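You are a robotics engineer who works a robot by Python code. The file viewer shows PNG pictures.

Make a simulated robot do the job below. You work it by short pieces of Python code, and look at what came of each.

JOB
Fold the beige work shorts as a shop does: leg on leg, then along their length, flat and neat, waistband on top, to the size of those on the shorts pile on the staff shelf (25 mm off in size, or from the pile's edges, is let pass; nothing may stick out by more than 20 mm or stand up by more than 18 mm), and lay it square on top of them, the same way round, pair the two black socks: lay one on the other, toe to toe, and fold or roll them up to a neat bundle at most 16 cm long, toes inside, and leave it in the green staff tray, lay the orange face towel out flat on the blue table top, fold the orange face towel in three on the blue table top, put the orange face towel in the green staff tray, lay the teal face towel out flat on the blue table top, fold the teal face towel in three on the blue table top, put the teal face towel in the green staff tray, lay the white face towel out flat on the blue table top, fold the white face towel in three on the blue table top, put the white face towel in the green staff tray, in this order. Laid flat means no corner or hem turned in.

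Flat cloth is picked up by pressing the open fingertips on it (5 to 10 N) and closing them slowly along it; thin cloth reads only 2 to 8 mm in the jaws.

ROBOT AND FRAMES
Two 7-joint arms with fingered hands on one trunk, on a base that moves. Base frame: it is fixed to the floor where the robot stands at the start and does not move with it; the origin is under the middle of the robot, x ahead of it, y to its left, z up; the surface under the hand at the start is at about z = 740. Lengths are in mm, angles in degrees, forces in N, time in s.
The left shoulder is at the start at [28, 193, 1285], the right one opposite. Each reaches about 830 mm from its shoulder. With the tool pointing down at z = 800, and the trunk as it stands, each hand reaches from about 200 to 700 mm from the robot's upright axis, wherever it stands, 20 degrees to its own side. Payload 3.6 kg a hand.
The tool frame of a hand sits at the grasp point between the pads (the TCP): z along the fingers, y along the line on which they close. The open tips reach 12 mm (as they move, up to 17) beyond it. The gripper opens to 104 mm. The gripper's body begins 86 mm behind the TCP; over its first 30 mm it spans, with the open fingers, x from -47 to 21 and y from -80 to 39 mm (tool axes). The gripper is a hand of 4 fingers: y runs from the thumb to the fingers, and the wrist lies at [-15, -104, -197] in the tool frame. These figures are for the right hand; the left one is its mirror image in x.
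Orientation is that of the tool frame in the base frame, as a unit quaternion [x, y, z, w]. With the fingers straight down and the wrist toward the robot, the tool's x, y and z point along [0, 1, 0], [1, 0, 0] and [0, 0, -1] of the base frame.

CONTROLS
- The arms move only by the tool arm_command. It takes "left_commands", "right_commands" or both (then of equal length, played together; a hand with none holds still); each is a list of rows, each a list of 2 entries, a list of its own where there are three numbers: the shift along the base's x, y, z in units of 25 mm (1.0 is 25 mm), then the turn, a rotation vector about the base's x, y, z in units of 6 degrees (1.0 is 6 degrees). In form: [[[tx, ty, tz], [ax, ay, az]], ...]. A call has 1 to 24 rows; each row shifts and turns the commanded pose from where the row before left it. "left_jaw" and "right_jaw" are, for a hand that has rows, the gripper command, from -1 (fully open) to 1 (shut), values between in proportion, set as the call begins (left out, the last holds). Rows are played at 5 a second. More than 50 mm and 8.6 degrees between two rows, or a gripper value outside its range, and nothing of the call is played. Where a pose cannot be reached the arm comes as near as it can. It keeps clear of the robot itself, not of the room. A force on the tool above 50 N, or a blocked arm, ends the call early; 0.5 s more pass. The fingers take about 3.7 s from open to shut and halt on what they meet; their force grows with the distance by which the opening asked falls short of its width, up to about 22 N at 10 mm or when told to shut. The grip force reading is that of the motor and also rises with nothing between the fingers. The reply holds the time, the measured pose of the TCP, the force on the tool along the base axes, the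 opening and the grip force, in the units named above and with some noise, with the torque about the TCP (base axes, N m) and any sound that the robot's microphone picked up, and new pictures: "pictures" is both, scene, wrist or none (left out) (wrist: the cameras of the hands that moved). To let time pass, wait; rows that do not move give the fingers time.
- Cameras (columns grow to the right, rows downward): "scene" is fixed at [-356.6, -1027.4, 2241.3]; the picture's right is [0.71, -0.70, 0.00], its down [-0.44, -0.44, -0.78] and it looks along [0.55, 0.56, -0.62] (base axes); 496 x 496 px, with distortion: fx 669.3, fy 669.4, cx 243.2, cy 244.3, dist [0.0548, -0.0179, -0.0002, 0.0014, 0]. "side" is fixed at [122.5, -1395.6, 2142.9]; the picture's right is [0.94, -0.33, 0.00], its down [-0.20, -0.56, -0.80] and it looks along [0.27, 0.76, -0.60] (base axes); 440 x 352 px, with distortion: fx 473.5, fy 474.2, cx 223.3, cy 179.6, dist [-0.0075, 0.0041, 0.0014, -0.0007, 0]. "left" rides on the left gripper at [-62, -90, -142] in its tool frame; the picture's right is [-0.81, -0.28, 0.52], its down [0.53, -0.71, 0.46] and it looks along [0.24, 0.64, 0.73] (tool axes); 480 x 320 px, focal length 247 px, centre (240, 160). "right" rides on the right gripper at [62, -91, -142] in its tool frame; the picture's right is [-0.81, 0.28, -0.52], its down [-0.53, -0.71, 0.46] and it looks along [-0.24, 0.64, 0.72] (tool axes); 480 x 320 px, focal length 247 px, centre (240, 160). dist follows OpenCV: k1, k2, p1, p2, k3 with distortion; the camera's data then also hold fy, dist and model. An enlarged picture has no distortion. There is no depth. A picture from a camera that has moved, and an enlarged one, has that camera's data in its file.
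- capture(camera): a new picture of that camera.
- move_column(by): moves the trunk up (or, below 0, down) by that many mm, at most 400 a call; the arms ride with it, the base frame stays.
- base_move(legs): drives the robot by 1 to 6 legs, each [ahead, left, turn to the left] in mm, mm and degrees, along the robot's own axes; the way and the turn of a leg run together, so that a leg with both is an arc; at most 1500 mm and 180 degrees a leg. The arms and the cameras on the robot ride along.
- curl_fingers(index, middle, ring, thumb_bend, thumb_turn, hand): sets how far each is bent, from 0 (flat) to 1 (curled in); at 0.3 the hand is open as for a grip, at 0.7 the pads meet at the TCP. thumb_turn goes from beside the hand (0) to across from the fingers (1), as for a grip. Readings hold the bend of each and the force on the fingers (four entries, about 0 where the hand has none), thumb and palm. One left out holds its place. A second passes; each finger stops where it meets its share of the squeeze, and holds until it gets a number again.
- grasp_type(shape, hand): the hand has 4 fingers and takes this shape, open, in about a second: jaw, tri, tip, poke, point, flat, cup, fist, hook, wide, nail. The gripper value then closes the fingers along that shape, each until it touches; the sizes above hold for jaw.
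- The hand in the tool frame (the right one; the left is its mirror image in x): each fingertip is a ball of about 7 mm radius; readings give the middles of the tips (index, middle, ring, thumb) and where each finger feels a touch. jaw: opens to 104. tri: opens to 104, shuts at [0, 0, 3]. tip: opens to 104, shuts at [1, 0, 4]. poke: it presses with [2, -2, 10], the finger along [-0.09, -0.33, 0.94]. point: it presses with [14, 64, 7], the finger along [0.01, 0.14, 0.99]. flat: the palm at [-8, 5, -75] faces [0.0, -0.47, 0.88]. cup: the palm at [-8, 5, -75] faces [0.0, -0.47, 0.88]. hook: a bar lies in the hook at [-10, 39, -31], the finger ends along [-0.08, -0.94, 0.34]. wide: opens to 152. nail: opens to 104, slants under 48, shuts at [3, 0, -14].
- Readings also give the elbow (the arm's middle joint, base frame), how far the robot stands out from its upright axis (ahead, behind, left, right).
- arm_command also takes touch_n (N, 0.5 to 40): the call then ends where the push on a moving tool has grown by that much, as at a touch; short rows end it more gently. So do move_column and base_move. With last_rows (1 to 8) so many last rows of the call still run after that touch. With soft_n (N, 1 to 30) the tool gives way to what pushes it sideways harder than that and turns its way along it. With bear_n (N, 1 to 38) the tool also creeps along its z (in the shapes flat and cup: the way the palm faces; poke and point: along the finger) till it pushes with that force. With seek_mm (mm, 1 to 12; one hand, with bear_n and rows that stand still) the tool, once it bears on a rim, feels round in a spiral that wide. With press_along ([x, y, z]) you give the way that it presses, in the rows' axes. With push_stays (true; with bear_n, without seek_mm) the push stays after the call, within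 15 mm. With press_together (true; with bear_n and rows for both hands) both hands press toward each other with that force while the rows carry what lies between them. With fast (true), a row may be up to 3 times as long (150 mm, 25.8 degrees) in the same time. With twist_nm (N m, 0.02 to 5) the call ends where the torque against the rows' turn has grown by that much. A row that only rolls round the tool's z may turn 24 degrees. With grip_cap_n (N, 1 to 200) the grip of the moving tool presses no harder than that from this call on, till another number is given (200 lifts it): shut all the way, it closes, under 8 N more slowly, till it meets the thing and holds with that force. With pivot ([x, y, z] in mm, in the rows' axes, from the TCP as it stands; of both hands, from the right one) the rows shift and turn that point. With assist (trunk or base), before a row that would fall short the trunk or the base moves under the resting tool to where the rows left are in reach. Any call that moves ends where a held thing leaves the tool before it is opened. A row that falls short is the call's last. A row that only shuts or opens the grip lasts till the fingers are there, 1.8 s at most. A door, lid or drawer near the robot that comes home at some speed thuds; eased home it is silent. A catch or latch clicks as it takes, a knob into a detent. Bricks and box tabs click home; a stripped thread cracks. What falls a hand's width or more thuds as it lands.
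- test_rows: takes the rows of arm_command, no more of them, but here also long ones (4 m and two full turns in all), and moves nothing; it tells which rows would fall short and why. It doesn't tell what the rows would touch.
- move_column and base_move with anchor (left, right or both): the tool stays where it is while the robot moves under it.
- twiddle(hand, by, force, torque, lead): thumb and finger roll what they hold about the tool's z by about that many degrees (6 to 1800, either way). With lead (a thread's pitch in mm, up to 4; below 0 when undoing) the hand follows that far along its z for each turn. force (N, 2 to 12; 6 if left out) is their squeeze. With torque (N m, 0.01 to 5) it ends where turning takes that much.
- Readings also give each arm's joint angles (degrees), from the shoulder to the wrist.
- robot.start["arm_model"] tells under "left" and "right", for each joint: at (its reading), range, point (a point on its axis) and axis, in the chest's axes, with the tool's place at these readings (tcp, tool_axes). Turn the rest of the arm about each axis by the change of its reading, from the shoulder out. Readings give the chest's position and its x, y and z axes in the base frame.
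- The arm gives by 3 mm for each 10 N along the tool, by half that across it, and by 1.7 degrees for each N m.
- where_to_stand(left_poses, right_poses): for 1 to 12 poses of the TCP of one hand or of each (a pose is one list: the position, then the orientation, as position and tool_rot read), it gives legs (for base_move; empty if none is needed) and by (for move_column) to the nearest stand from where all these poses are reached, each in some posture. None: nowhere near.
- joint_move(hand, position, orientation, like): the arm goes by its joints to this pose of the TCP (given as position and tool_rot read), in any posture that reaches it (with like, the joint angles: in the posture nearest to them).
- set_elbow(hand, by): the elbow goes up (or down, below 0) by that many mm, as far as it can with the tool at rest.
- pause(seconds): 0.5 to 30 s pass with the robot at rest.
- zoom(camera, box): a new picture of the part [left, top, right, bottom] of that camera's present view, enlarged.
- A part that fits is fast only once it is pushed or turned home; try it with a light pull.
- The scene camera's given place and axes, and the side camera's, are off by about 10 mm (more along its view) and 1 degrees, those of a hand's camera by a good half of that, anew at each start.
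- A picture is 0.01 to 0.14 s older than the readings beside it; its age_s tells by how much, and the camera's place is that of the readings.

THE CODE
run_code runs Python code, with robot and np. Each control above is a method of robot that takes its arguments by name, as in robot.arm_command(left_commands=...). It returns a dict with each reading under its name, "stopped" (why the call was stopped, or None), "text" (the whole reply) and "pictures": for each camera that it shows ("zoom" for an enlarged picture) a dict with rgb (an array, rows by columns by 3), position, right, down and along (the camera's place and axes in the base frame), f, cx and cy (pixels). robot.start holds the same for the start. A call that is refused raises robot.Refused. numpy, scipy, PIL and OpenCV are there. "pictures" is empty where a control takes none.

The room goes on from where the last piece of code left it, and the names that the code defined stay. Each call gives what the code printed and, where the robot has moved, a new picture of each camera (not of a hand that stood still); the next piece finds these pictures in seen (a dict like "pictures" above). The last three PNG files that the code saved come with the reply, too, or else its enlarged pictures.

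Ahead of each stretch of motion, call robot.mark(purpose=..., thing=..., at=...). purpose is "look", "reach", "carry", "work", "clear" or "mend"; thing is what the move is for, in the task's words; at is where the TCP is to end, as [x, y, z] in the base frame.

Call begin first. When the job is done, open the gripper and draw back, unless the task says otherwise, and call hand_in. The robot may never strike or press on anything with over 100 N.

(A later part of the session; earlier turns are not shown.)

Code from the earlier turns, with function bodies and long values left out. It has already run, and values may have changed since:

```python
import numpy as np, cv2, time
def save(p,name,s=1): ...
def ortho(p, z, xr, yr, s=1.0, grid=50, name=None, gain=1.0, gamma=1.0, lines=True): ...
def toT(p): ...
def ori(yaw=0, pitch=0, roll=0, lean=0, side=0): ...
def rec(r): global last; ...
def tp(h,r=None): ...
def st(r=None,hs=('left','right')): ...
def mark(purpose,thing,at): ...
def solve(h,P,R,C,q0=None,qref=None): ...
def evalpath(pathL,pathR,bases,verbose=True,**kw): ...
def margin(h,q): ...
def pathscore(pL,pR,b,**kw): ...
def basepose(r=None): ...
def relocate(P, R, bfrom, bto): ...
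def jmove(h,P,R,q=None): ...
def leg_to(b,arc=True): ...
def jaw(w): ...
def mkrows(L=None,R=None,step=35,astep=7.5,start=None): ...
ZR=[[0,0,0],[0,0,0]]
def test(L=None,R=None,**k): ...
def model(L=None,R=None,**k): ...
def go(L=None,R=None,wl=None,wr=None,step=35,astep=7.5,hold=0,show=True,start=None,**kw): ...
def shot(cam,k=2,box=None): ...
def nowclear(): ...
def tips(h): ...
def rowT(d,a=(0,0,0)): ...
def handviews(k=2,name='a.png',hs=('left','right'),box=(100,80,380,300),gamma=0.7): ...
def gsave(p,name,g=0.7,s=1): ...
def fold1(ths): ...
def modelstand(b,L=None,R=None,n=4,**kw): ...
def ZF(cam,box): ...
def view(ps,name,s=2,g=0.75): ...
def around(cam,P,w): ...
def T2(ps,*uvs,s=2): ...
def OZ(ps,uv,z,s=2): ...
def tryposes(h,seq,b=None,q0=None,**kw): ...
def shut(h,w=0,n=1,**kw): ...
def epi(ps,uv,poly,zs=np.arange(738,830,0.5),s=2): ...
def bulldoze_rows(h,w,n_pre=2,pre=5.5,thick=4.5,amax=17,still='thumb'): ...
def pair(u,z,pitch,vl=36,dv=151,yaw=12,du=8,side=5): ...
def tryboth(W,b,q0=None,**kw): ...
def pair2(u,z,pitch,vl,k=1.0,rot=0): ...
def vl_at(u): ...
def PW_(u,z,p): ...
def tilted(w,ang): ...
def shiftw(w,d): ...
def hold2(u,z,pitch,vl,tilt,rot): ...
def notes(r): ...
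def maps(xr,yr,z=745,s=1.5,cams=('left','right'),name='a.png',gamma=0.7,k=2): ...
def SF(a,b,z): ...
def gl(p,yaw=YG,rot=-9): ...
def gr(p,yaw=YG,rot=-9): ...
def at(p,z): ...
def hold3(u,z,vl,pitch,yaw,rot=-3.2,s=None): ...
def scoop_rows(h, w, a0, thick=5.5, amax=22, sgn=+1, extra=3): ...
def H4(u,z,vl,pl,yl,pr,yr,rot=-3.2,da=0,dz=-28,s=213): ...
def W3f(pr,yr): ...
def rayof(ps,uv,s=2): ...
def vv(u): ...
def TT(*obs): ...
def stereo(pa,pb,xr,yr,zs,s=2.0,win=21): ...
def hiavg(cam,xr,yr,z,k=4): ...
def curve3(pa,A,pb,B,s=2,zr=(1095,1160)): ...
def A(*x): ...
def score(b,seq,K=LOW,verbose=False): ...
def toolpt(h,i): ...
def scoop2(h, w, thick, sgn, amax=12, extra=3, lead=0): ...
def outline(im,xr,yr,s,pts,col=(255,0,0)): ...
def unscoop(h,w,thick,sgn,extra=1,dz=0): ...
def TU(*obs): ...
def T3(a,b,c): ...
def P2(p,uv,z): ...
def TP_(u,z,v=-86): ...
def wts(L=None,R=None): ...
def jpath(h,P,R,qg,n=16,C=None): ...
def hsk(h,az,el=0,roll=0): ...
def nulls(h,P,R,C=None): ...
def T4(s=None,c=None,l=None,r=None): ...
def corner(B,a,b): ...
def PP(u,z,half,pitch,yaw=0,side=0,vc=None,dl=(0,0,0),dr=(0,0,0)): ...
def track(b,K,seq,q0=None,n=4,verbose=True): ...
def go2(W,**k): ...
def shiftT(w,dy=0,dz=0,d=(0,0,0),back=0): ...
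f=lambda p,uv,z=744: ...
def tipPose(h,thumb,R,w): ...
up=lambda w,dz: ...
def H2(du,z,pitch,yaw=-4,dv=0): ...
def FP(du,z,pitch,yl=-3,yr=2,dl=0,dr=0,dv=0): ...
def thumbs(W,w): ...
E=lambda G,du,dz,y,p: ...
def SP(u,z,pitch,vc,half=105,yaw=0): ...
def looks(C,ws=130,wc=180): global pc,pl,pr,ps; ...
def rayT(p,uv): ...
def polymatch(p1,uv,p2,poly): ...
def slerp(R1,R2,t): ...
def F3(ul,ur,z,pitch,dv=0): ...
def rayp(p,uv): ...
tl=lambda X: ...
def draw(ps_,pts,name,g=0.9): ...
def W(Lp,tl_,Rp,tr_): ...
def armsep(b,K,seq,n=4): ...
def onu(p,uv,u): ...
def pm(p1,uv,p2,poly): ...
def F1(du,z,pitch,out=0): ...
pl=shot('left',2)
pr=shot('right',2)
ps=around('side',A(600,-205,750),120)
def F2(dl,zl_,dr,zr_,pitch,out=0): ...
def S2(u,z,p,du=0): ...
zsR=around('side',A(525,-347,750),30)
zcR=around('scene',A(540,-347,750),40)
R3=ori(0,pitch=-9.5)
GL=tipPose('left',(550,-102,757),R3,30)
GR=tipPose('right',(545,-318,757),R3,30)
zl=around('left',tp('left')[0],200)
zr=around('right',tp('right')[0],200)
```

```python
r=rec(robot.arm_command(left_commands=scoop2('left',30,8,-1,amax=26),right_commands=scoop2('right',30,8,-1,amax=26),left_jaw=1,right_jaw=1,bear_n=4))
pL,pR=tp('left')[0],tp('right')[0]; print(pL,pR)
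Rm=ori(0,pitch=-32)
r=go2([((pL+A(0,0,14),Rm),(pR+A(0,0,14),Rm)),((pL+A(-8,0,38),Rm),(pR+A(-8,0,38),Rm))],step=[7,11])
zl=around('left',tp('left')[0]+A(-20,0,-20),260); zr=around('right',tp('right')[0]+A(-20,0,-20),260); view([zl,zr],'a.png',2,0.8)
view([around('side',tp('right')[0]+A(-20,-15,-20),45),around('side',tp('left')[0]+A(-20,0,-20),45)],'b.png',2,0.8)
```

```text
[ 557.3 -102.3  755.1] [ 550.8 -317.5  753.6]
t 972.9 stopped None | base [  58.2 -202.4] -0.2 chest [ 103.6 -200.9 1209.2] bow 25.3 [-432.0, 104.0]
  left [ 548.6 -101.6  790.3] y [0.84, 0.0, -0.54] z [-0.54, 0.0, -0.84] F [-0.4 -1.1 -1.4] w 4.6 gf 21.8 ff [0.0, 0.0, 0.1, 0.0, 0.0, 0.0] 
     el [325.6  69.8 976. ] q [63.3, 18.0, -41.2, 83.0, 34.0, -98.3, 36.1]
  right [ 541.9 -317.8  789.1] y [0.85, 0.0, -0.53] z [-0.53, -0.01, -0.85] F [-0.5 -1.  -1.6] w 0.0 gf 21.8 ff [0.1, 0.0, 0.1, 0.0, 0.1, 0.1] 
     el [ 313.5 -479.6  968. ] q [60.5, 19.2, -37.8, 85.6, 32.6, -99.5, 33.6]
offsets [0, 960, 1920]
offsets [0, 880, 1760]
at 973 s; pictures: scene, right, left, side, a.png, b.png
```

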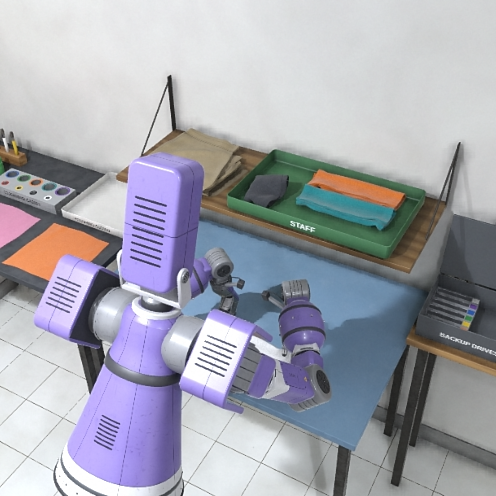

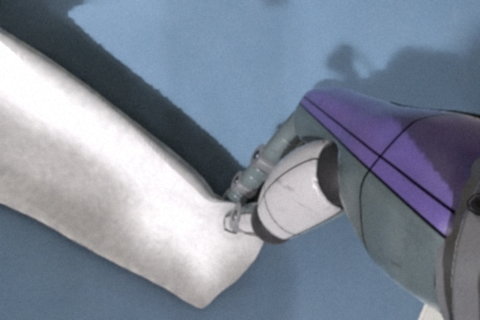

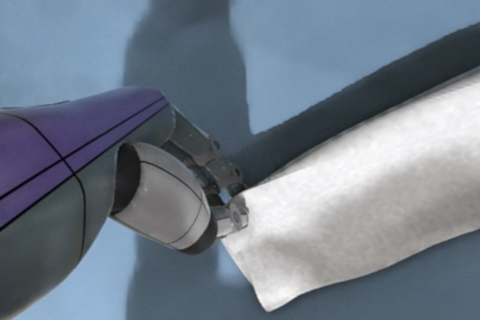

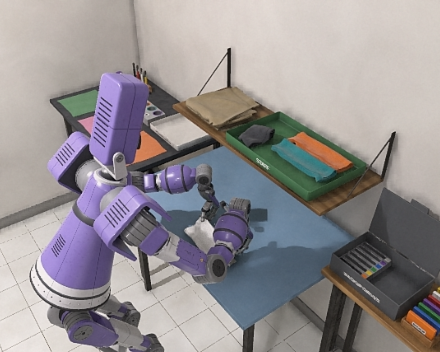

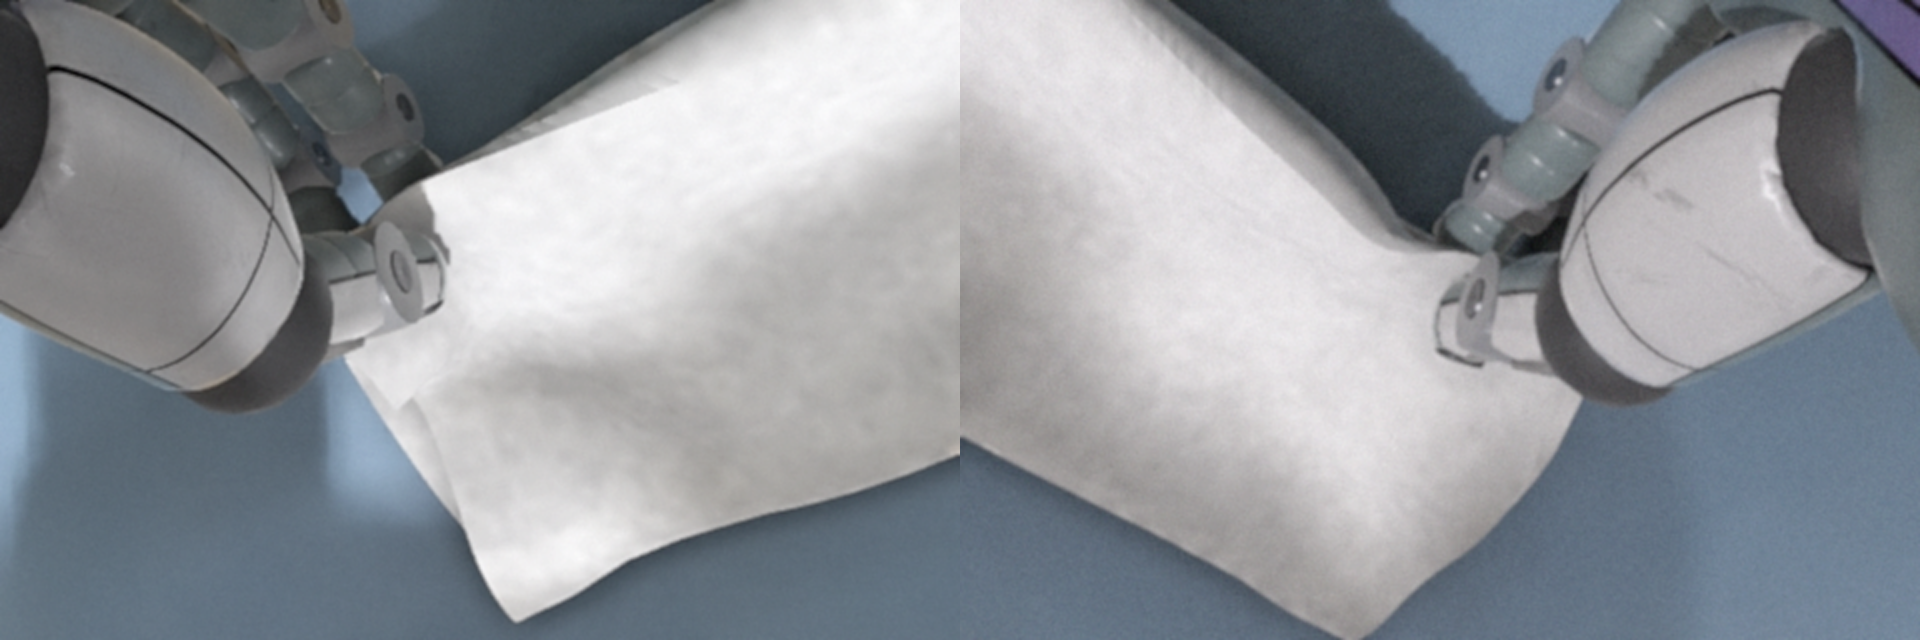

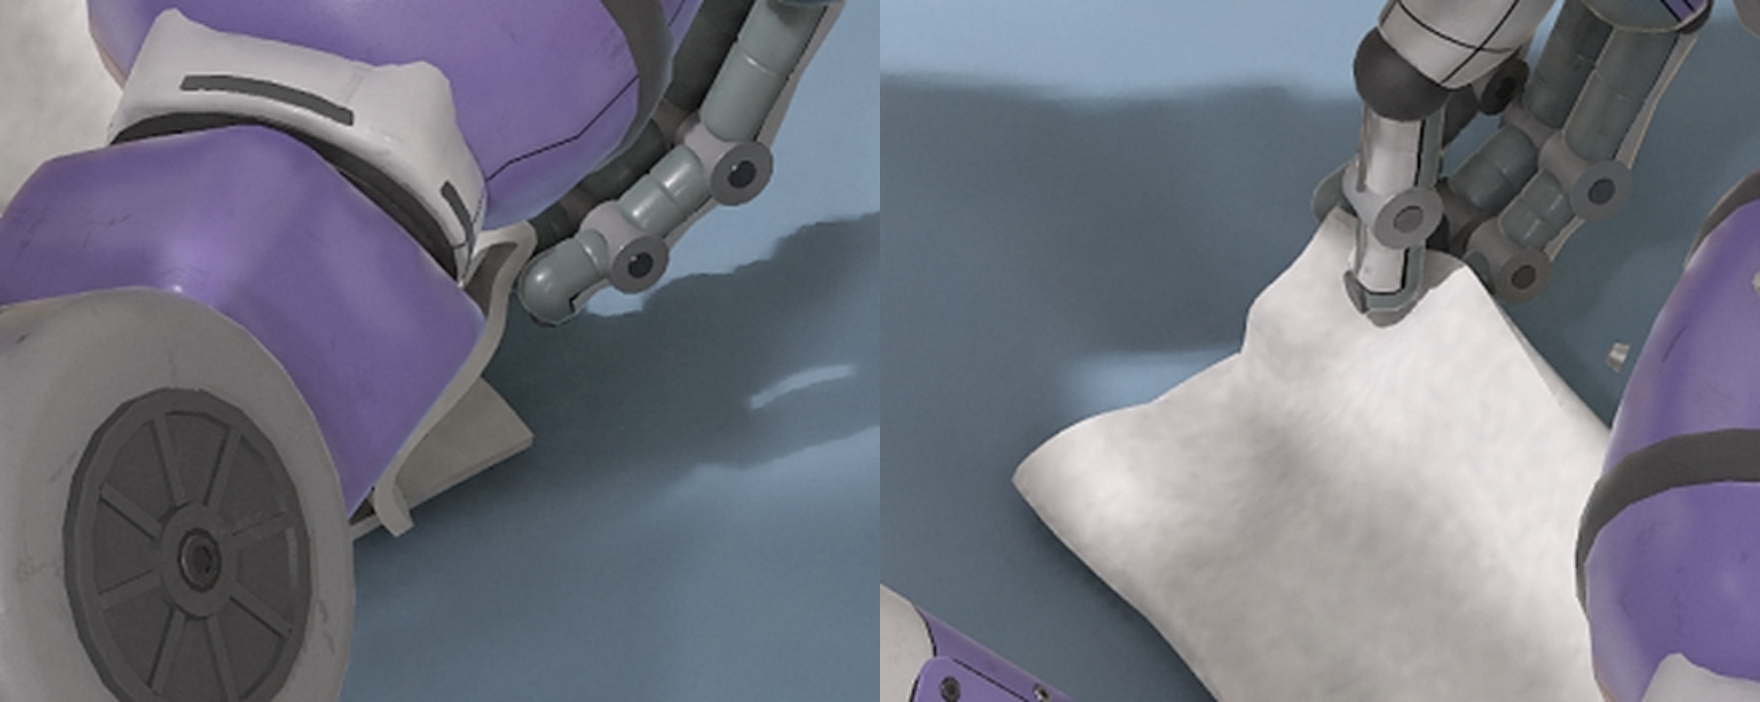

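```python
st()
```

```text
t 972.9 stopped None | base [  58.2 -202.4] -0.2 chest [ 103.6 -200.9 1209.2] bow 25.3 [-432.0, 104.0]
  left [ 548.6 -101.6  790.3] y [0.84, 0.0, -0.54] z [-0.54, 0.0, -0.84] F [-0.4 -1.1 -1.4] w 4.6 gf 21.8 ff [0.0, 0.0, 0.1, 0.0, 0.0, 0.0] 
     el [325.6  69.8 976. ] q [63.3, 18.0, -41.2, 83.0, 34.0, -98.3, 36.1]
  right [ 541.9 -317.8  789.1] y [0.85, 0.0, -0.53] z [-0.53, -0.01, -0.85] F [-0.5 -1.  -1.6] w 0.0 gf 21.8 ff [0.1, 0.0, 0.1, 0.0, 0.1, 0.1] 
     el [ 313.5 -479.6  968. ] q [60.5, 19.2, -37.8, 85.6, 32.6, -99.5, 33.6]
at 973 s; pictures: none, as the robot has not moved
```

```python
looks(A(520,-210,770),130,180)
```

```text
offsets [0, 880, 1872]
offsets [0, 960, 1920]
at 973 s; pictures: b.png, a.png
```

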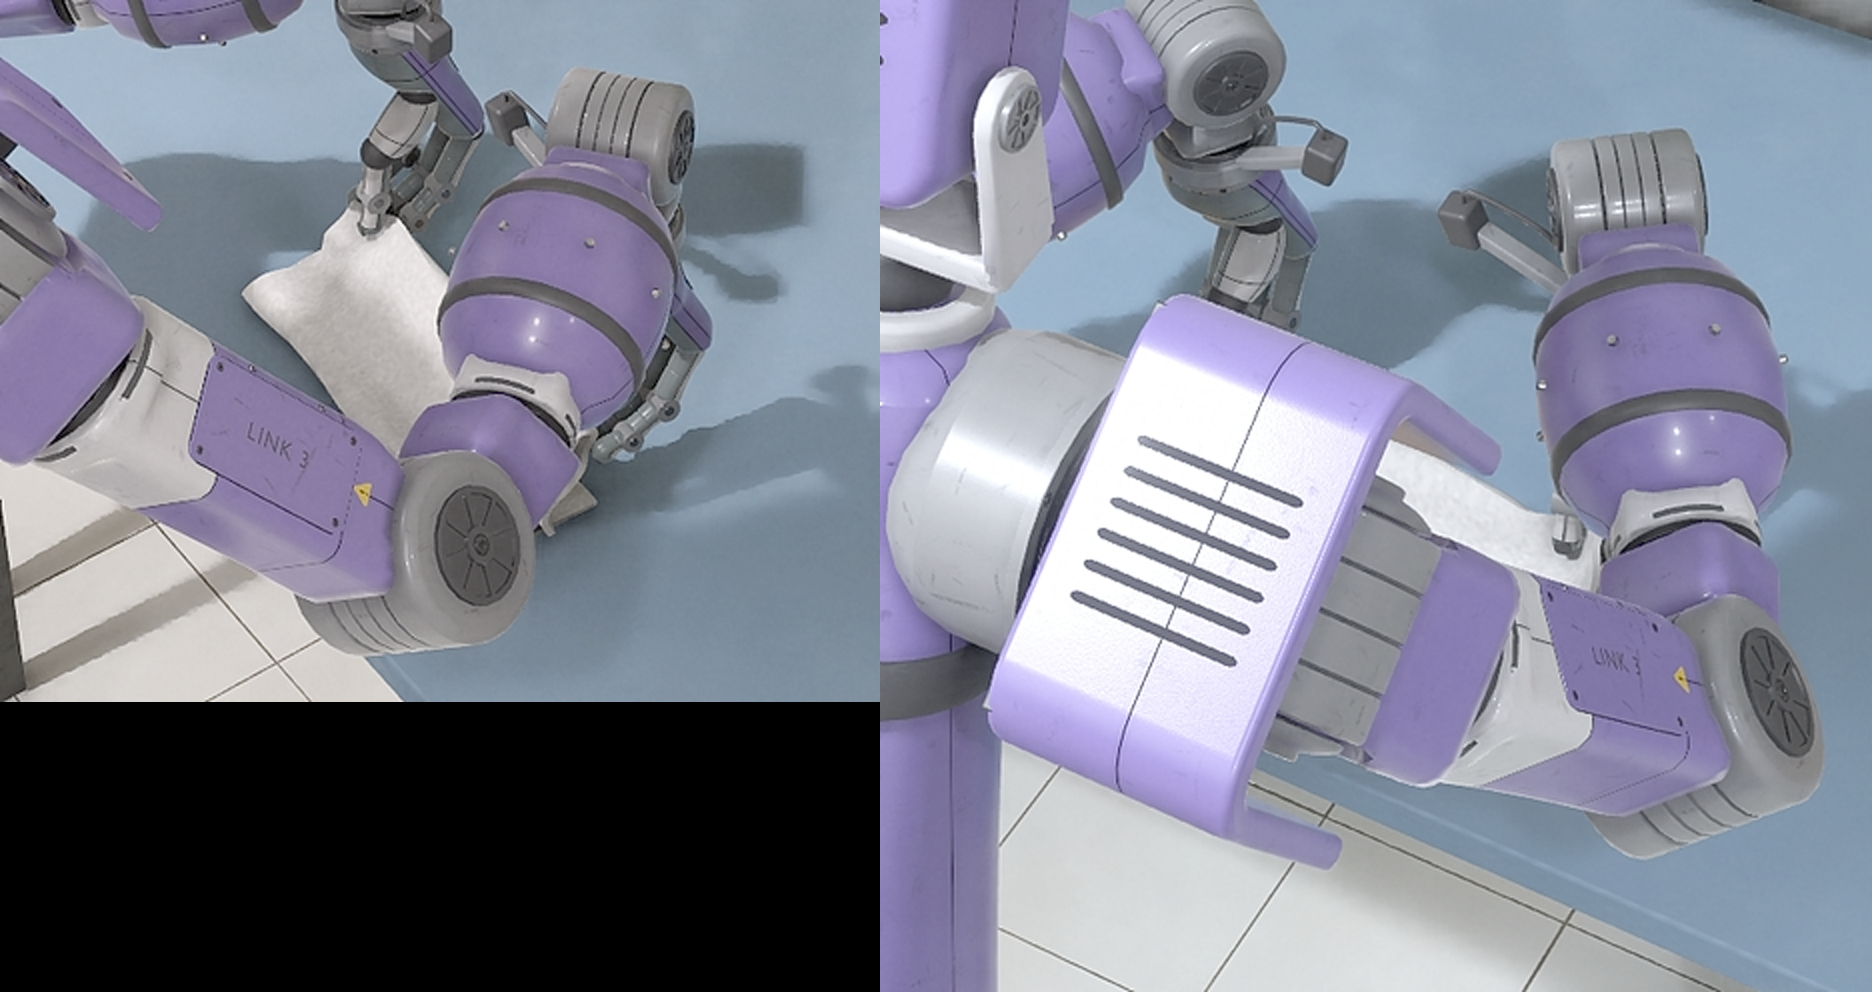

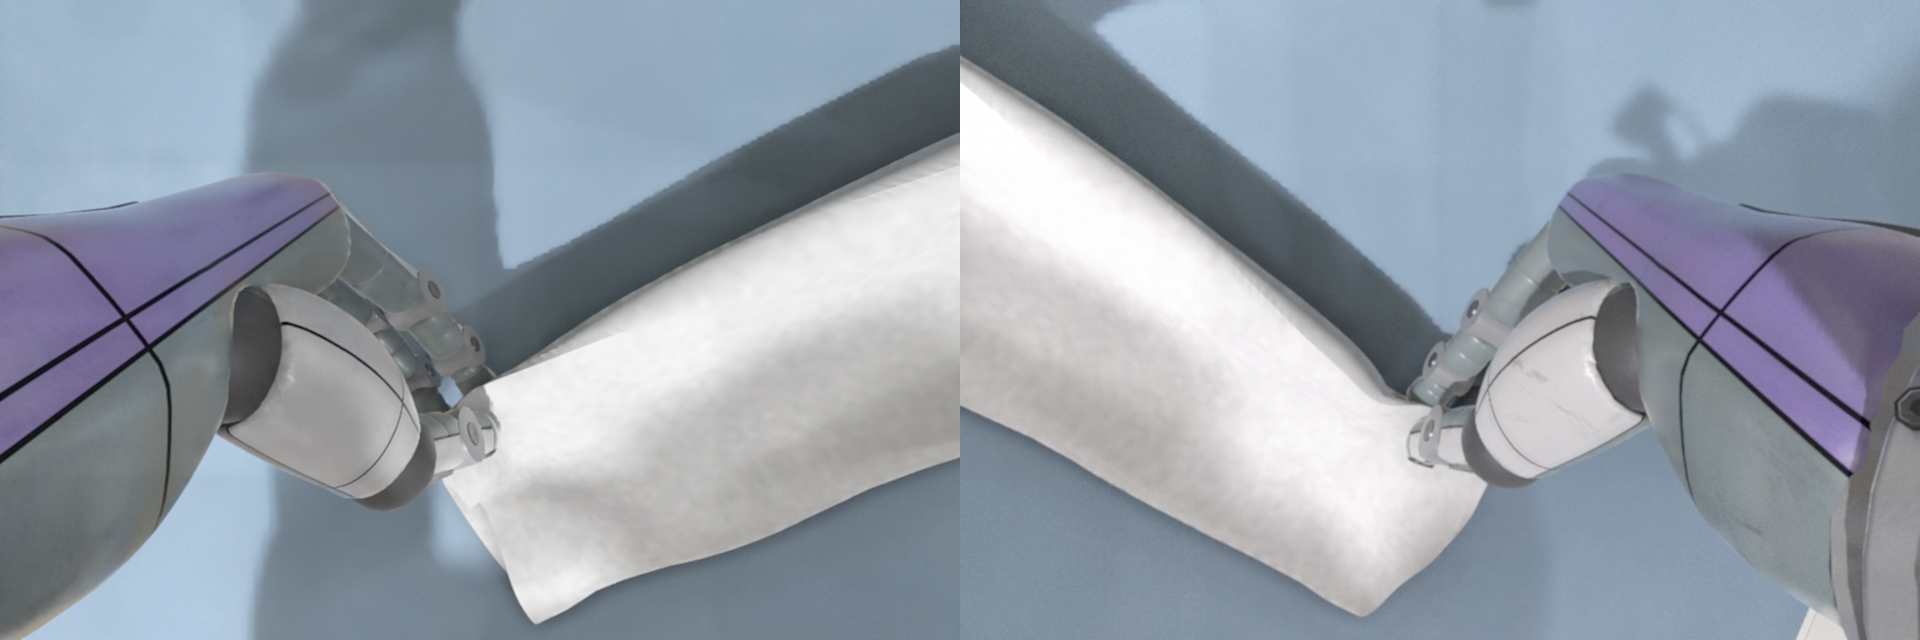

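```python
a=around('side',A(525,-75,765),60); b_=ZF('left',[180,150,360,270]); c_=around('side',A(530,-335,765),60)
view([a,b_,c_],'a.png',1.4,0.65)
```

```text
offsets [0, 616, 1288, 1904]
at 973 s; pictures: a.png
```

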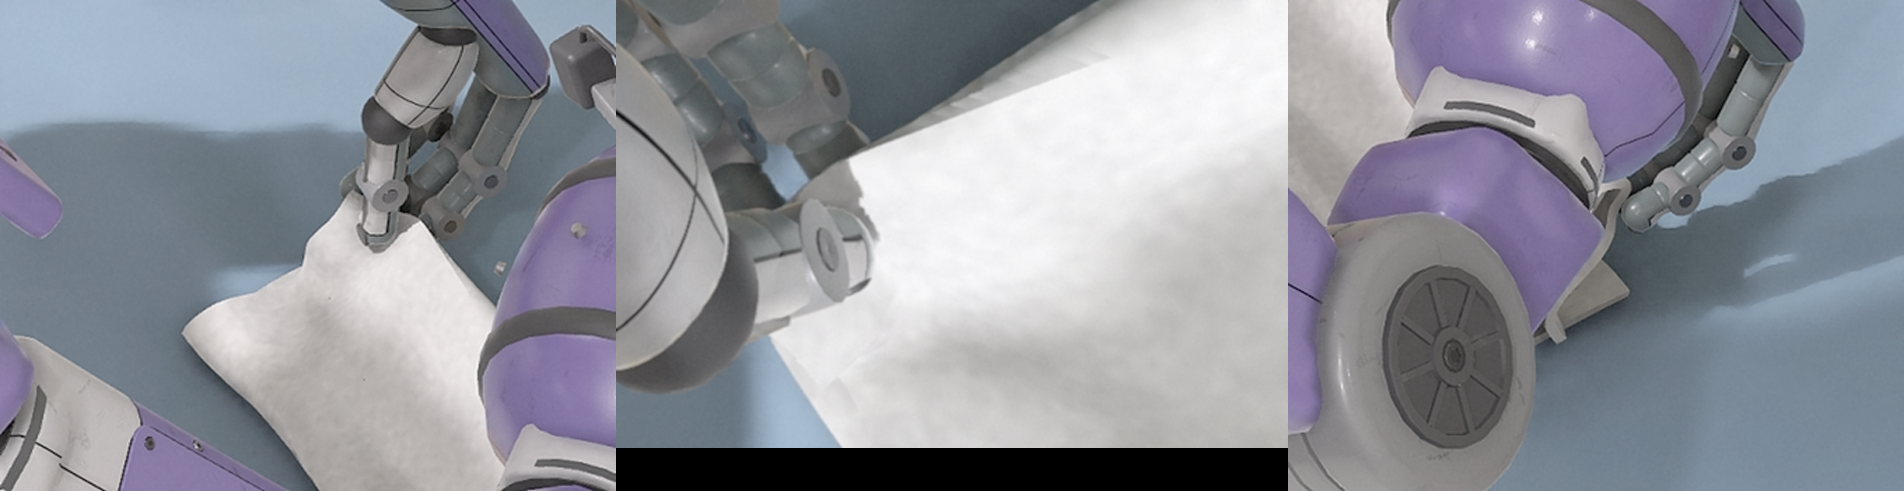

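```python
mark('mend','white face towel',A(466,-210,828))
Lw=[(A(533,-102,815),ori(0,pitch=-29)),(A(505,-102,831),ori(0,pitch=-24)),(A(478,-102,833),ori(0,pitch=-20))]
Rw=[(A(526,-318,813),ori(0,pitch=-29)),(A(496,-318,827),ori(0,pitch=-24)),(A(466,-318,826),ori(0,pitch=-20))]
go(L=Lw,R=Rw,step=14,hold=2)
looks(A(500,-210,770),130,180)
```

```text
t 975.0 stopped None | base [  58.2 -202.4] -0.2 chest [ 103.6 -200.9 1209.3] bow 25.3 [-432.0, 104.0]
  left [ 478.1 -102.2  833.2] y [0.94, 0.0, -0.34] z [-0.34, -0.01, -0.94] F [-0.3 -1.1 -0.9] w 3.4 gf 22.2 ff [0.0, 0.0, 0.1, 0.0, 0.1, 0.1] 
     el [266.9 117.1 953. ] q [51.2, 27.1, -40.3, 116.7, 27.3, -103.6, 48.1]
  right [ 466.4 -317.8  826.4] y [0.94, 0.0, -0.35] z [-0.35, 0.0, -0.94] F [-0.  -0.4 -1.5] w 0.0 gf 22.0 ff [0.0, 0.0, 0.0, 0.1, 0.1, 0.0] 
     el [ 246.  -525.9  946. ] q [46.6, 28.3, -36.3, 119.0, 26.3, -103.5, 44.9]
offsets [0, 880, 1872]
offsets [0, 960, 1920]
at 976 s; pictures: scene, right, left, side, b.png, a.png
```

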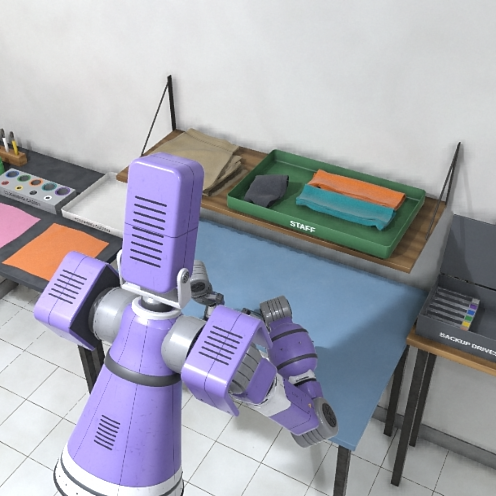

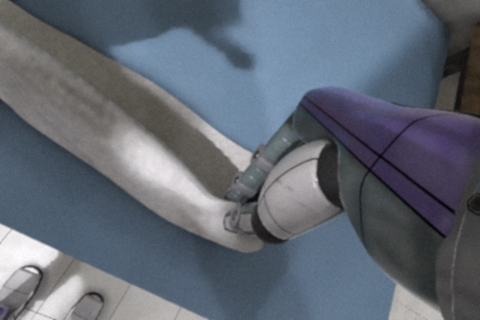

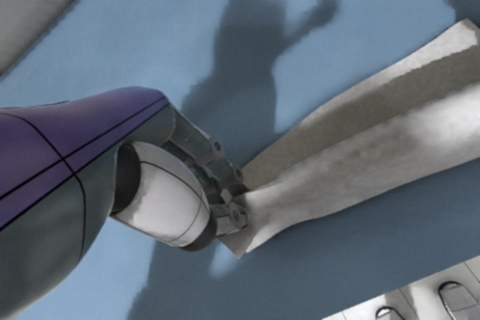

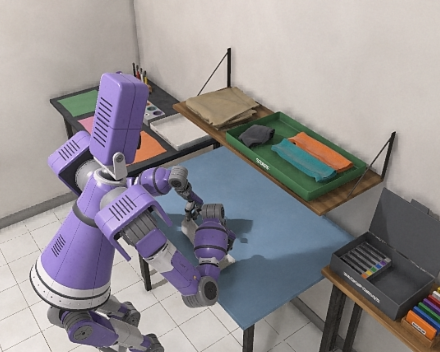

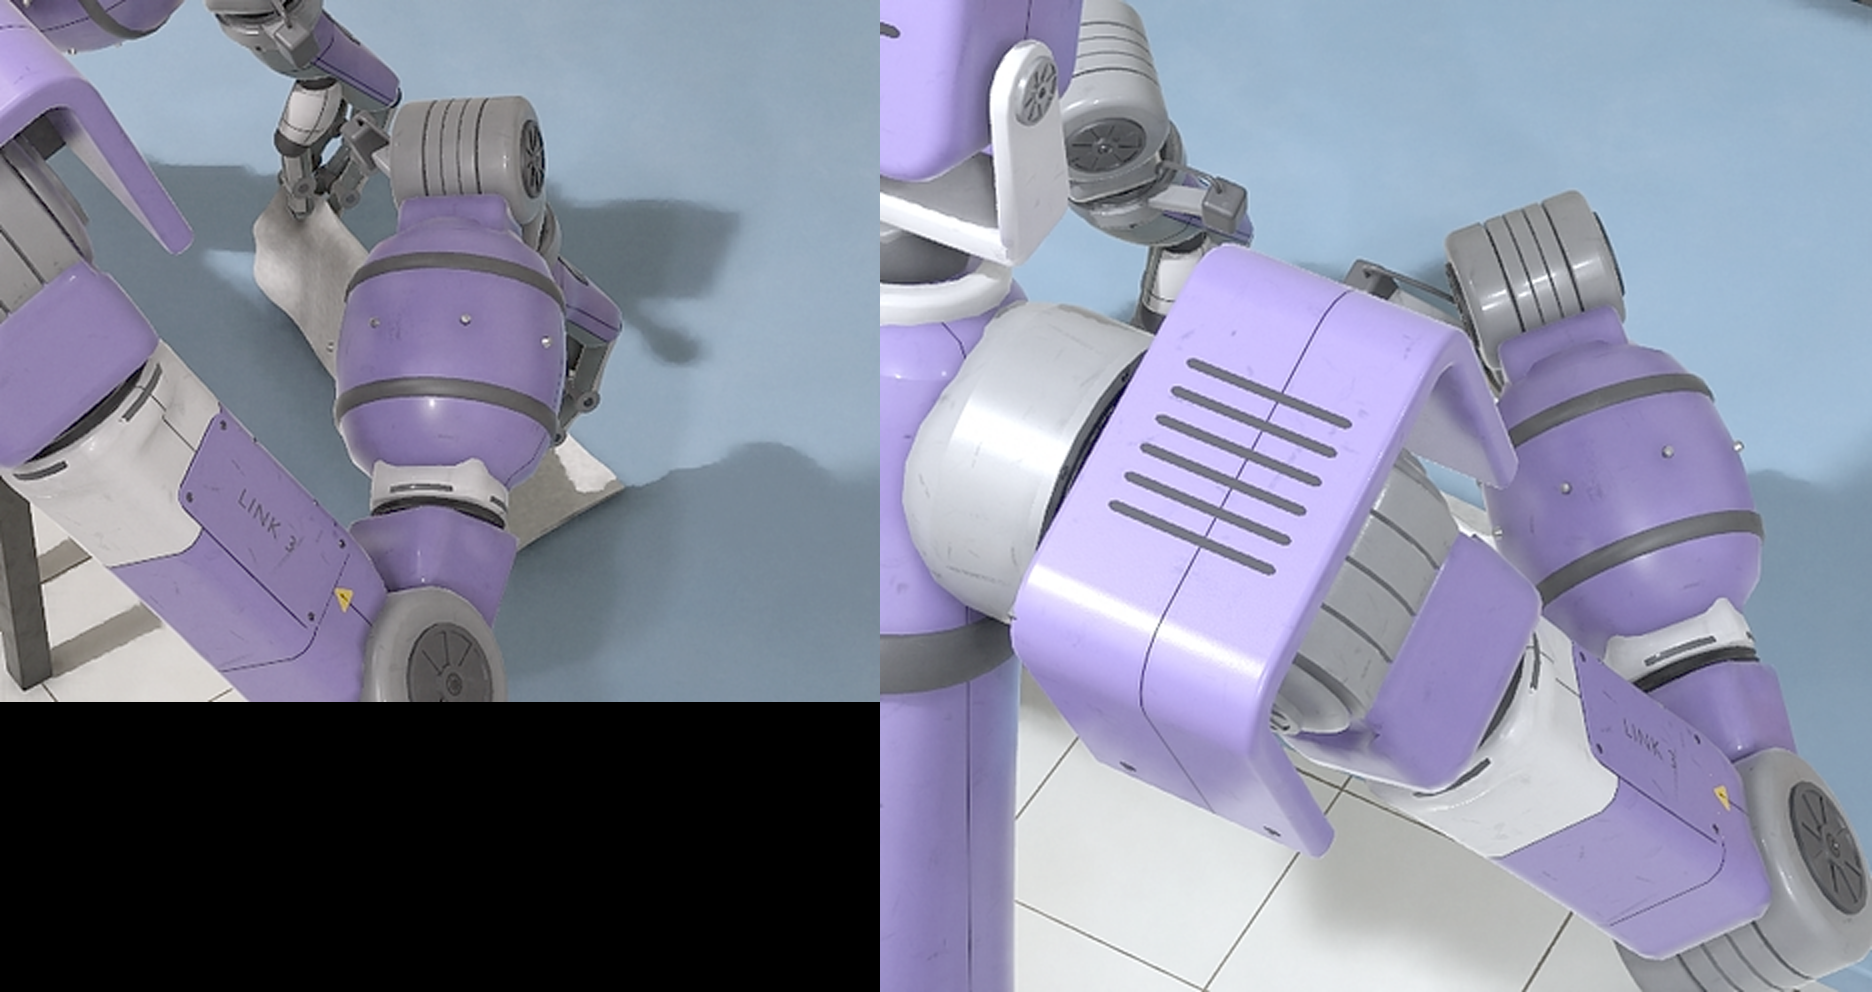

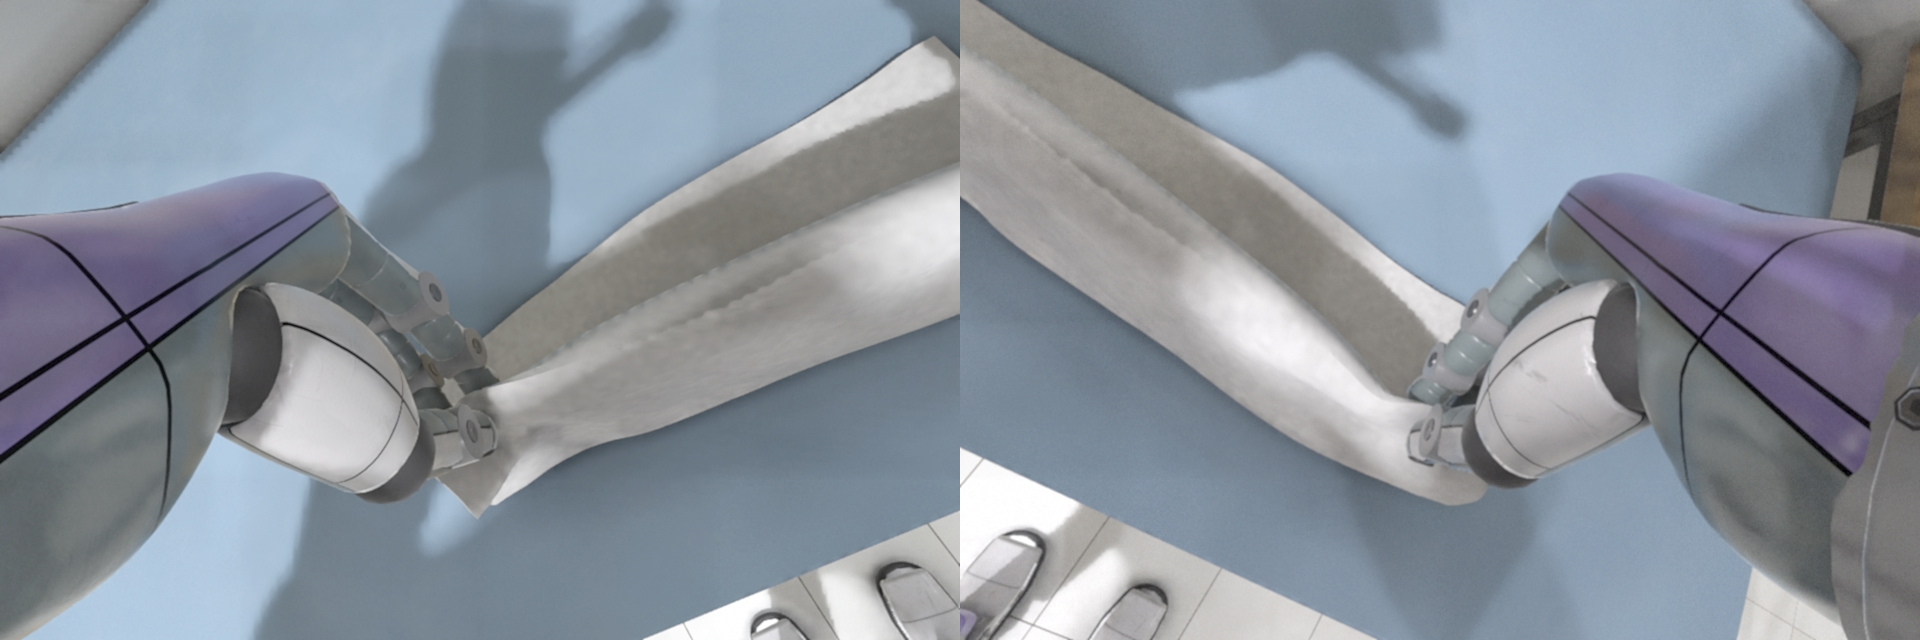

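```python
print('C hem L',[np.round(f(pl,uv,744)[:2]) .tolist() for uv in [(490,332),(560,273),(640,213),(740,155),(840,100),(934,38)]])
print('C hem R',[np.round(f(pr,(uv[0]-960,uv[1]),744)[:2]).tolist() for uv in [(975,0),(1070,72),(1180,130),(1280,175),(1380,245),(1462,303)]])
for z in (750,760):
  print('foot L',z,[np.round(f(pl,uv,z)[:2]).tolist() for uv in [(494,504),(560,464),(620,440),(700,415),(800,377),(950,320)]])
  print('foot R',z,[np.round(f(pr,(uv[0]-960,uv[1]),z)[:2]).tolist() for uv in [(965,203),(1050,268),(1150,328),(1250,400),(1350,465),(1450,504)]])
print('side corner',f(ps,(625/2,485/2),744))
o1=ortho(pl,745,(400,620),(-380,-20),2.5,20); o2=ortho(pr,745,(400,620),(-380,-20),2.5,20)
print(type(o1), getattr(o1,'shape',None))
save(np.vstack([o1,o2]) if o1.shape[1]>o1.shape[0] else np.hstack([o1,o2]),'a.png')
```

```text
C hem L [[537.0, -100.0], [544.0, -149.0], [548.0, -200.0], [546.0, -253.0], [542.0, -300.0], [543.0, -342.0]]
C hem R [[528.0, -69.0], [524.0, -113.0], [531.0, -161.0], [541.0, -209.0], [540.0, -270.0], [540.0, -326.0]]
foot L 750 [[456.0, -62.0], [458.0, -102.0], [455.0, -133.0], [448.0, -170.0], [443.0, -212.0], [437.0, -268.0]]
foot R 750 [[451.0, -125.0], [446.0, -162.0], [444.0, -206.0], [438.0, -258.0], [435.0, -313.0], [441.0, -368.0]]
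foot L 760 [[455.0, -66.0], [457.0, -105.0], [454.0, -134.0], [448.0, -170.0], [443.0, -210.0], [437.0, -264.0]]
foot R 760 [[450.0, -130.0], [445.0, -166.0], [444.0, -208.0], [438.0, -258.0], [434.0, -310.0], [441.0, -363.0]]
side corner [ 539.2 -341.   744. ]
<class 'numpy.ndarray'> (550, 900, 3)
at 976 s; pictures: a.png
```

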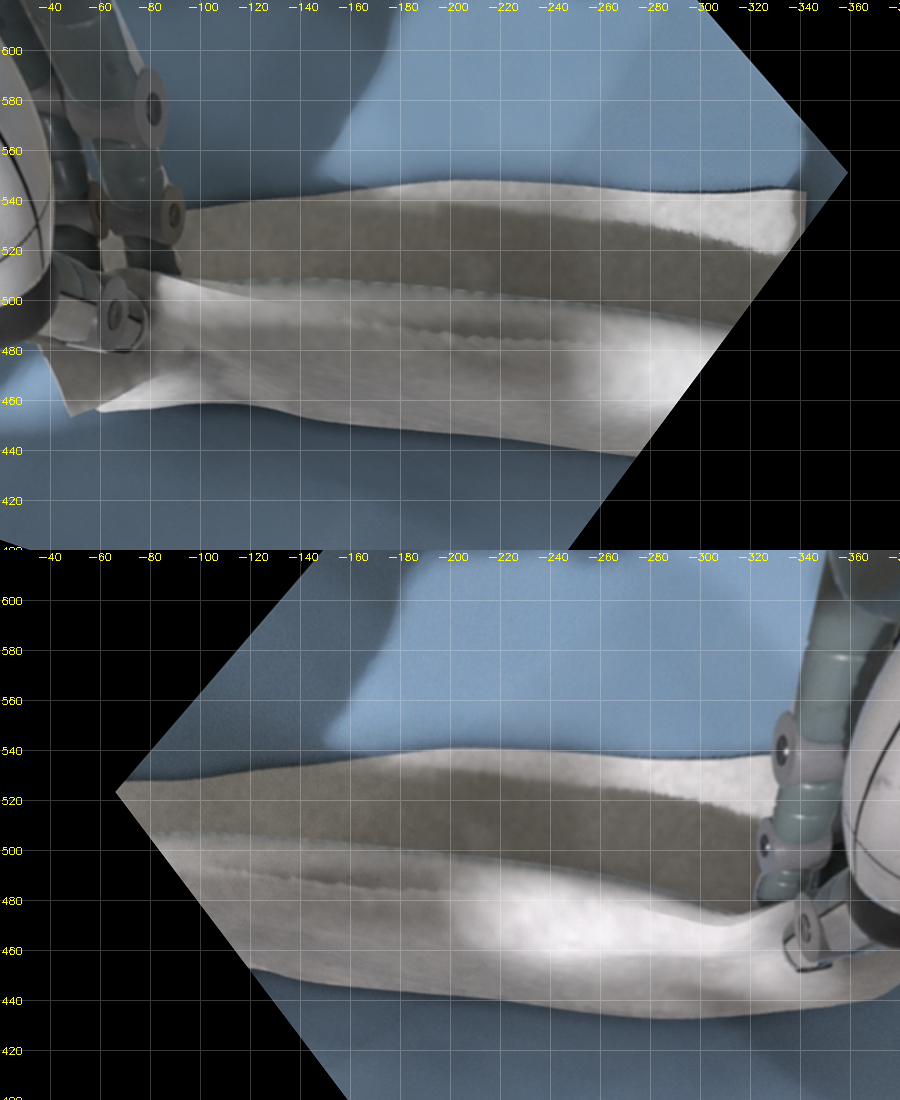

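```python
mark('work','white face towel',A(541,-210,765))
Lw=[(A(470,-102,829),ori(0,pitch=-22)),(A(505,-102,824),ori(0,pitch=-32)),(A(530,-102,806),ori(0,pitch=-38))]
Rw=[(A(459,-318,812),ori(0,pitch=-22)),(A(490,-318,807),ori(0,pitch=-32)),(A(511,-318,791),ori(0,pitch=-38))]
go(L=Lw,R=Rw,step=11,hold=2)
looks(A(500,-210,770),130,180)
c_=around('side',A(490,-340,765),60); d_=around('side',A(490,-70,765),60); view([c_,d_],'c.png',2,0.65)
```

```text
t 977.9 stopped None | base [  58.2 -202.4] -0.2 chest [ 103.3 -200.9 1209.3] bow 25.3 [-432.0, 104.0]
  left [ 529.1 -102.5  806. ] y [0.79, -0.01, -0.62] z [-0.62, -0.0, -0.79] F [-0.3 -1.4 -1.2] w 1.1 gf 22.0 ff [0.0, 0.0, 0.0, 0.0, 0.1, 0.0] 
     el [328.9  66.8 978. ] q [64.0, 17.3, -39.6, 83.3, 37.4, -105.1, 36.1]
  right [ 510.6 -318.   790.9] y [0.79, -0.0, -0.61] z [-0.61, -0.0, -0.79] F [-0.4 -1.1 -1.9] w 0.0 gf 21.6 ff [0.1, 0.0, 0.1, 0.0, 0.0, 0.0] 
     el [ 304.4 -482.   962. ] q [58.3, 19.6, -36.7, 88.6, 34.8, -104.9, 34.9]
offsets [0, 880, 1872]
offsets [0, 960, 1920]
offsets [0, 880, 1760]
at 978 s; pictures: scene, right, left, side, b.png, a.png, c.png
```

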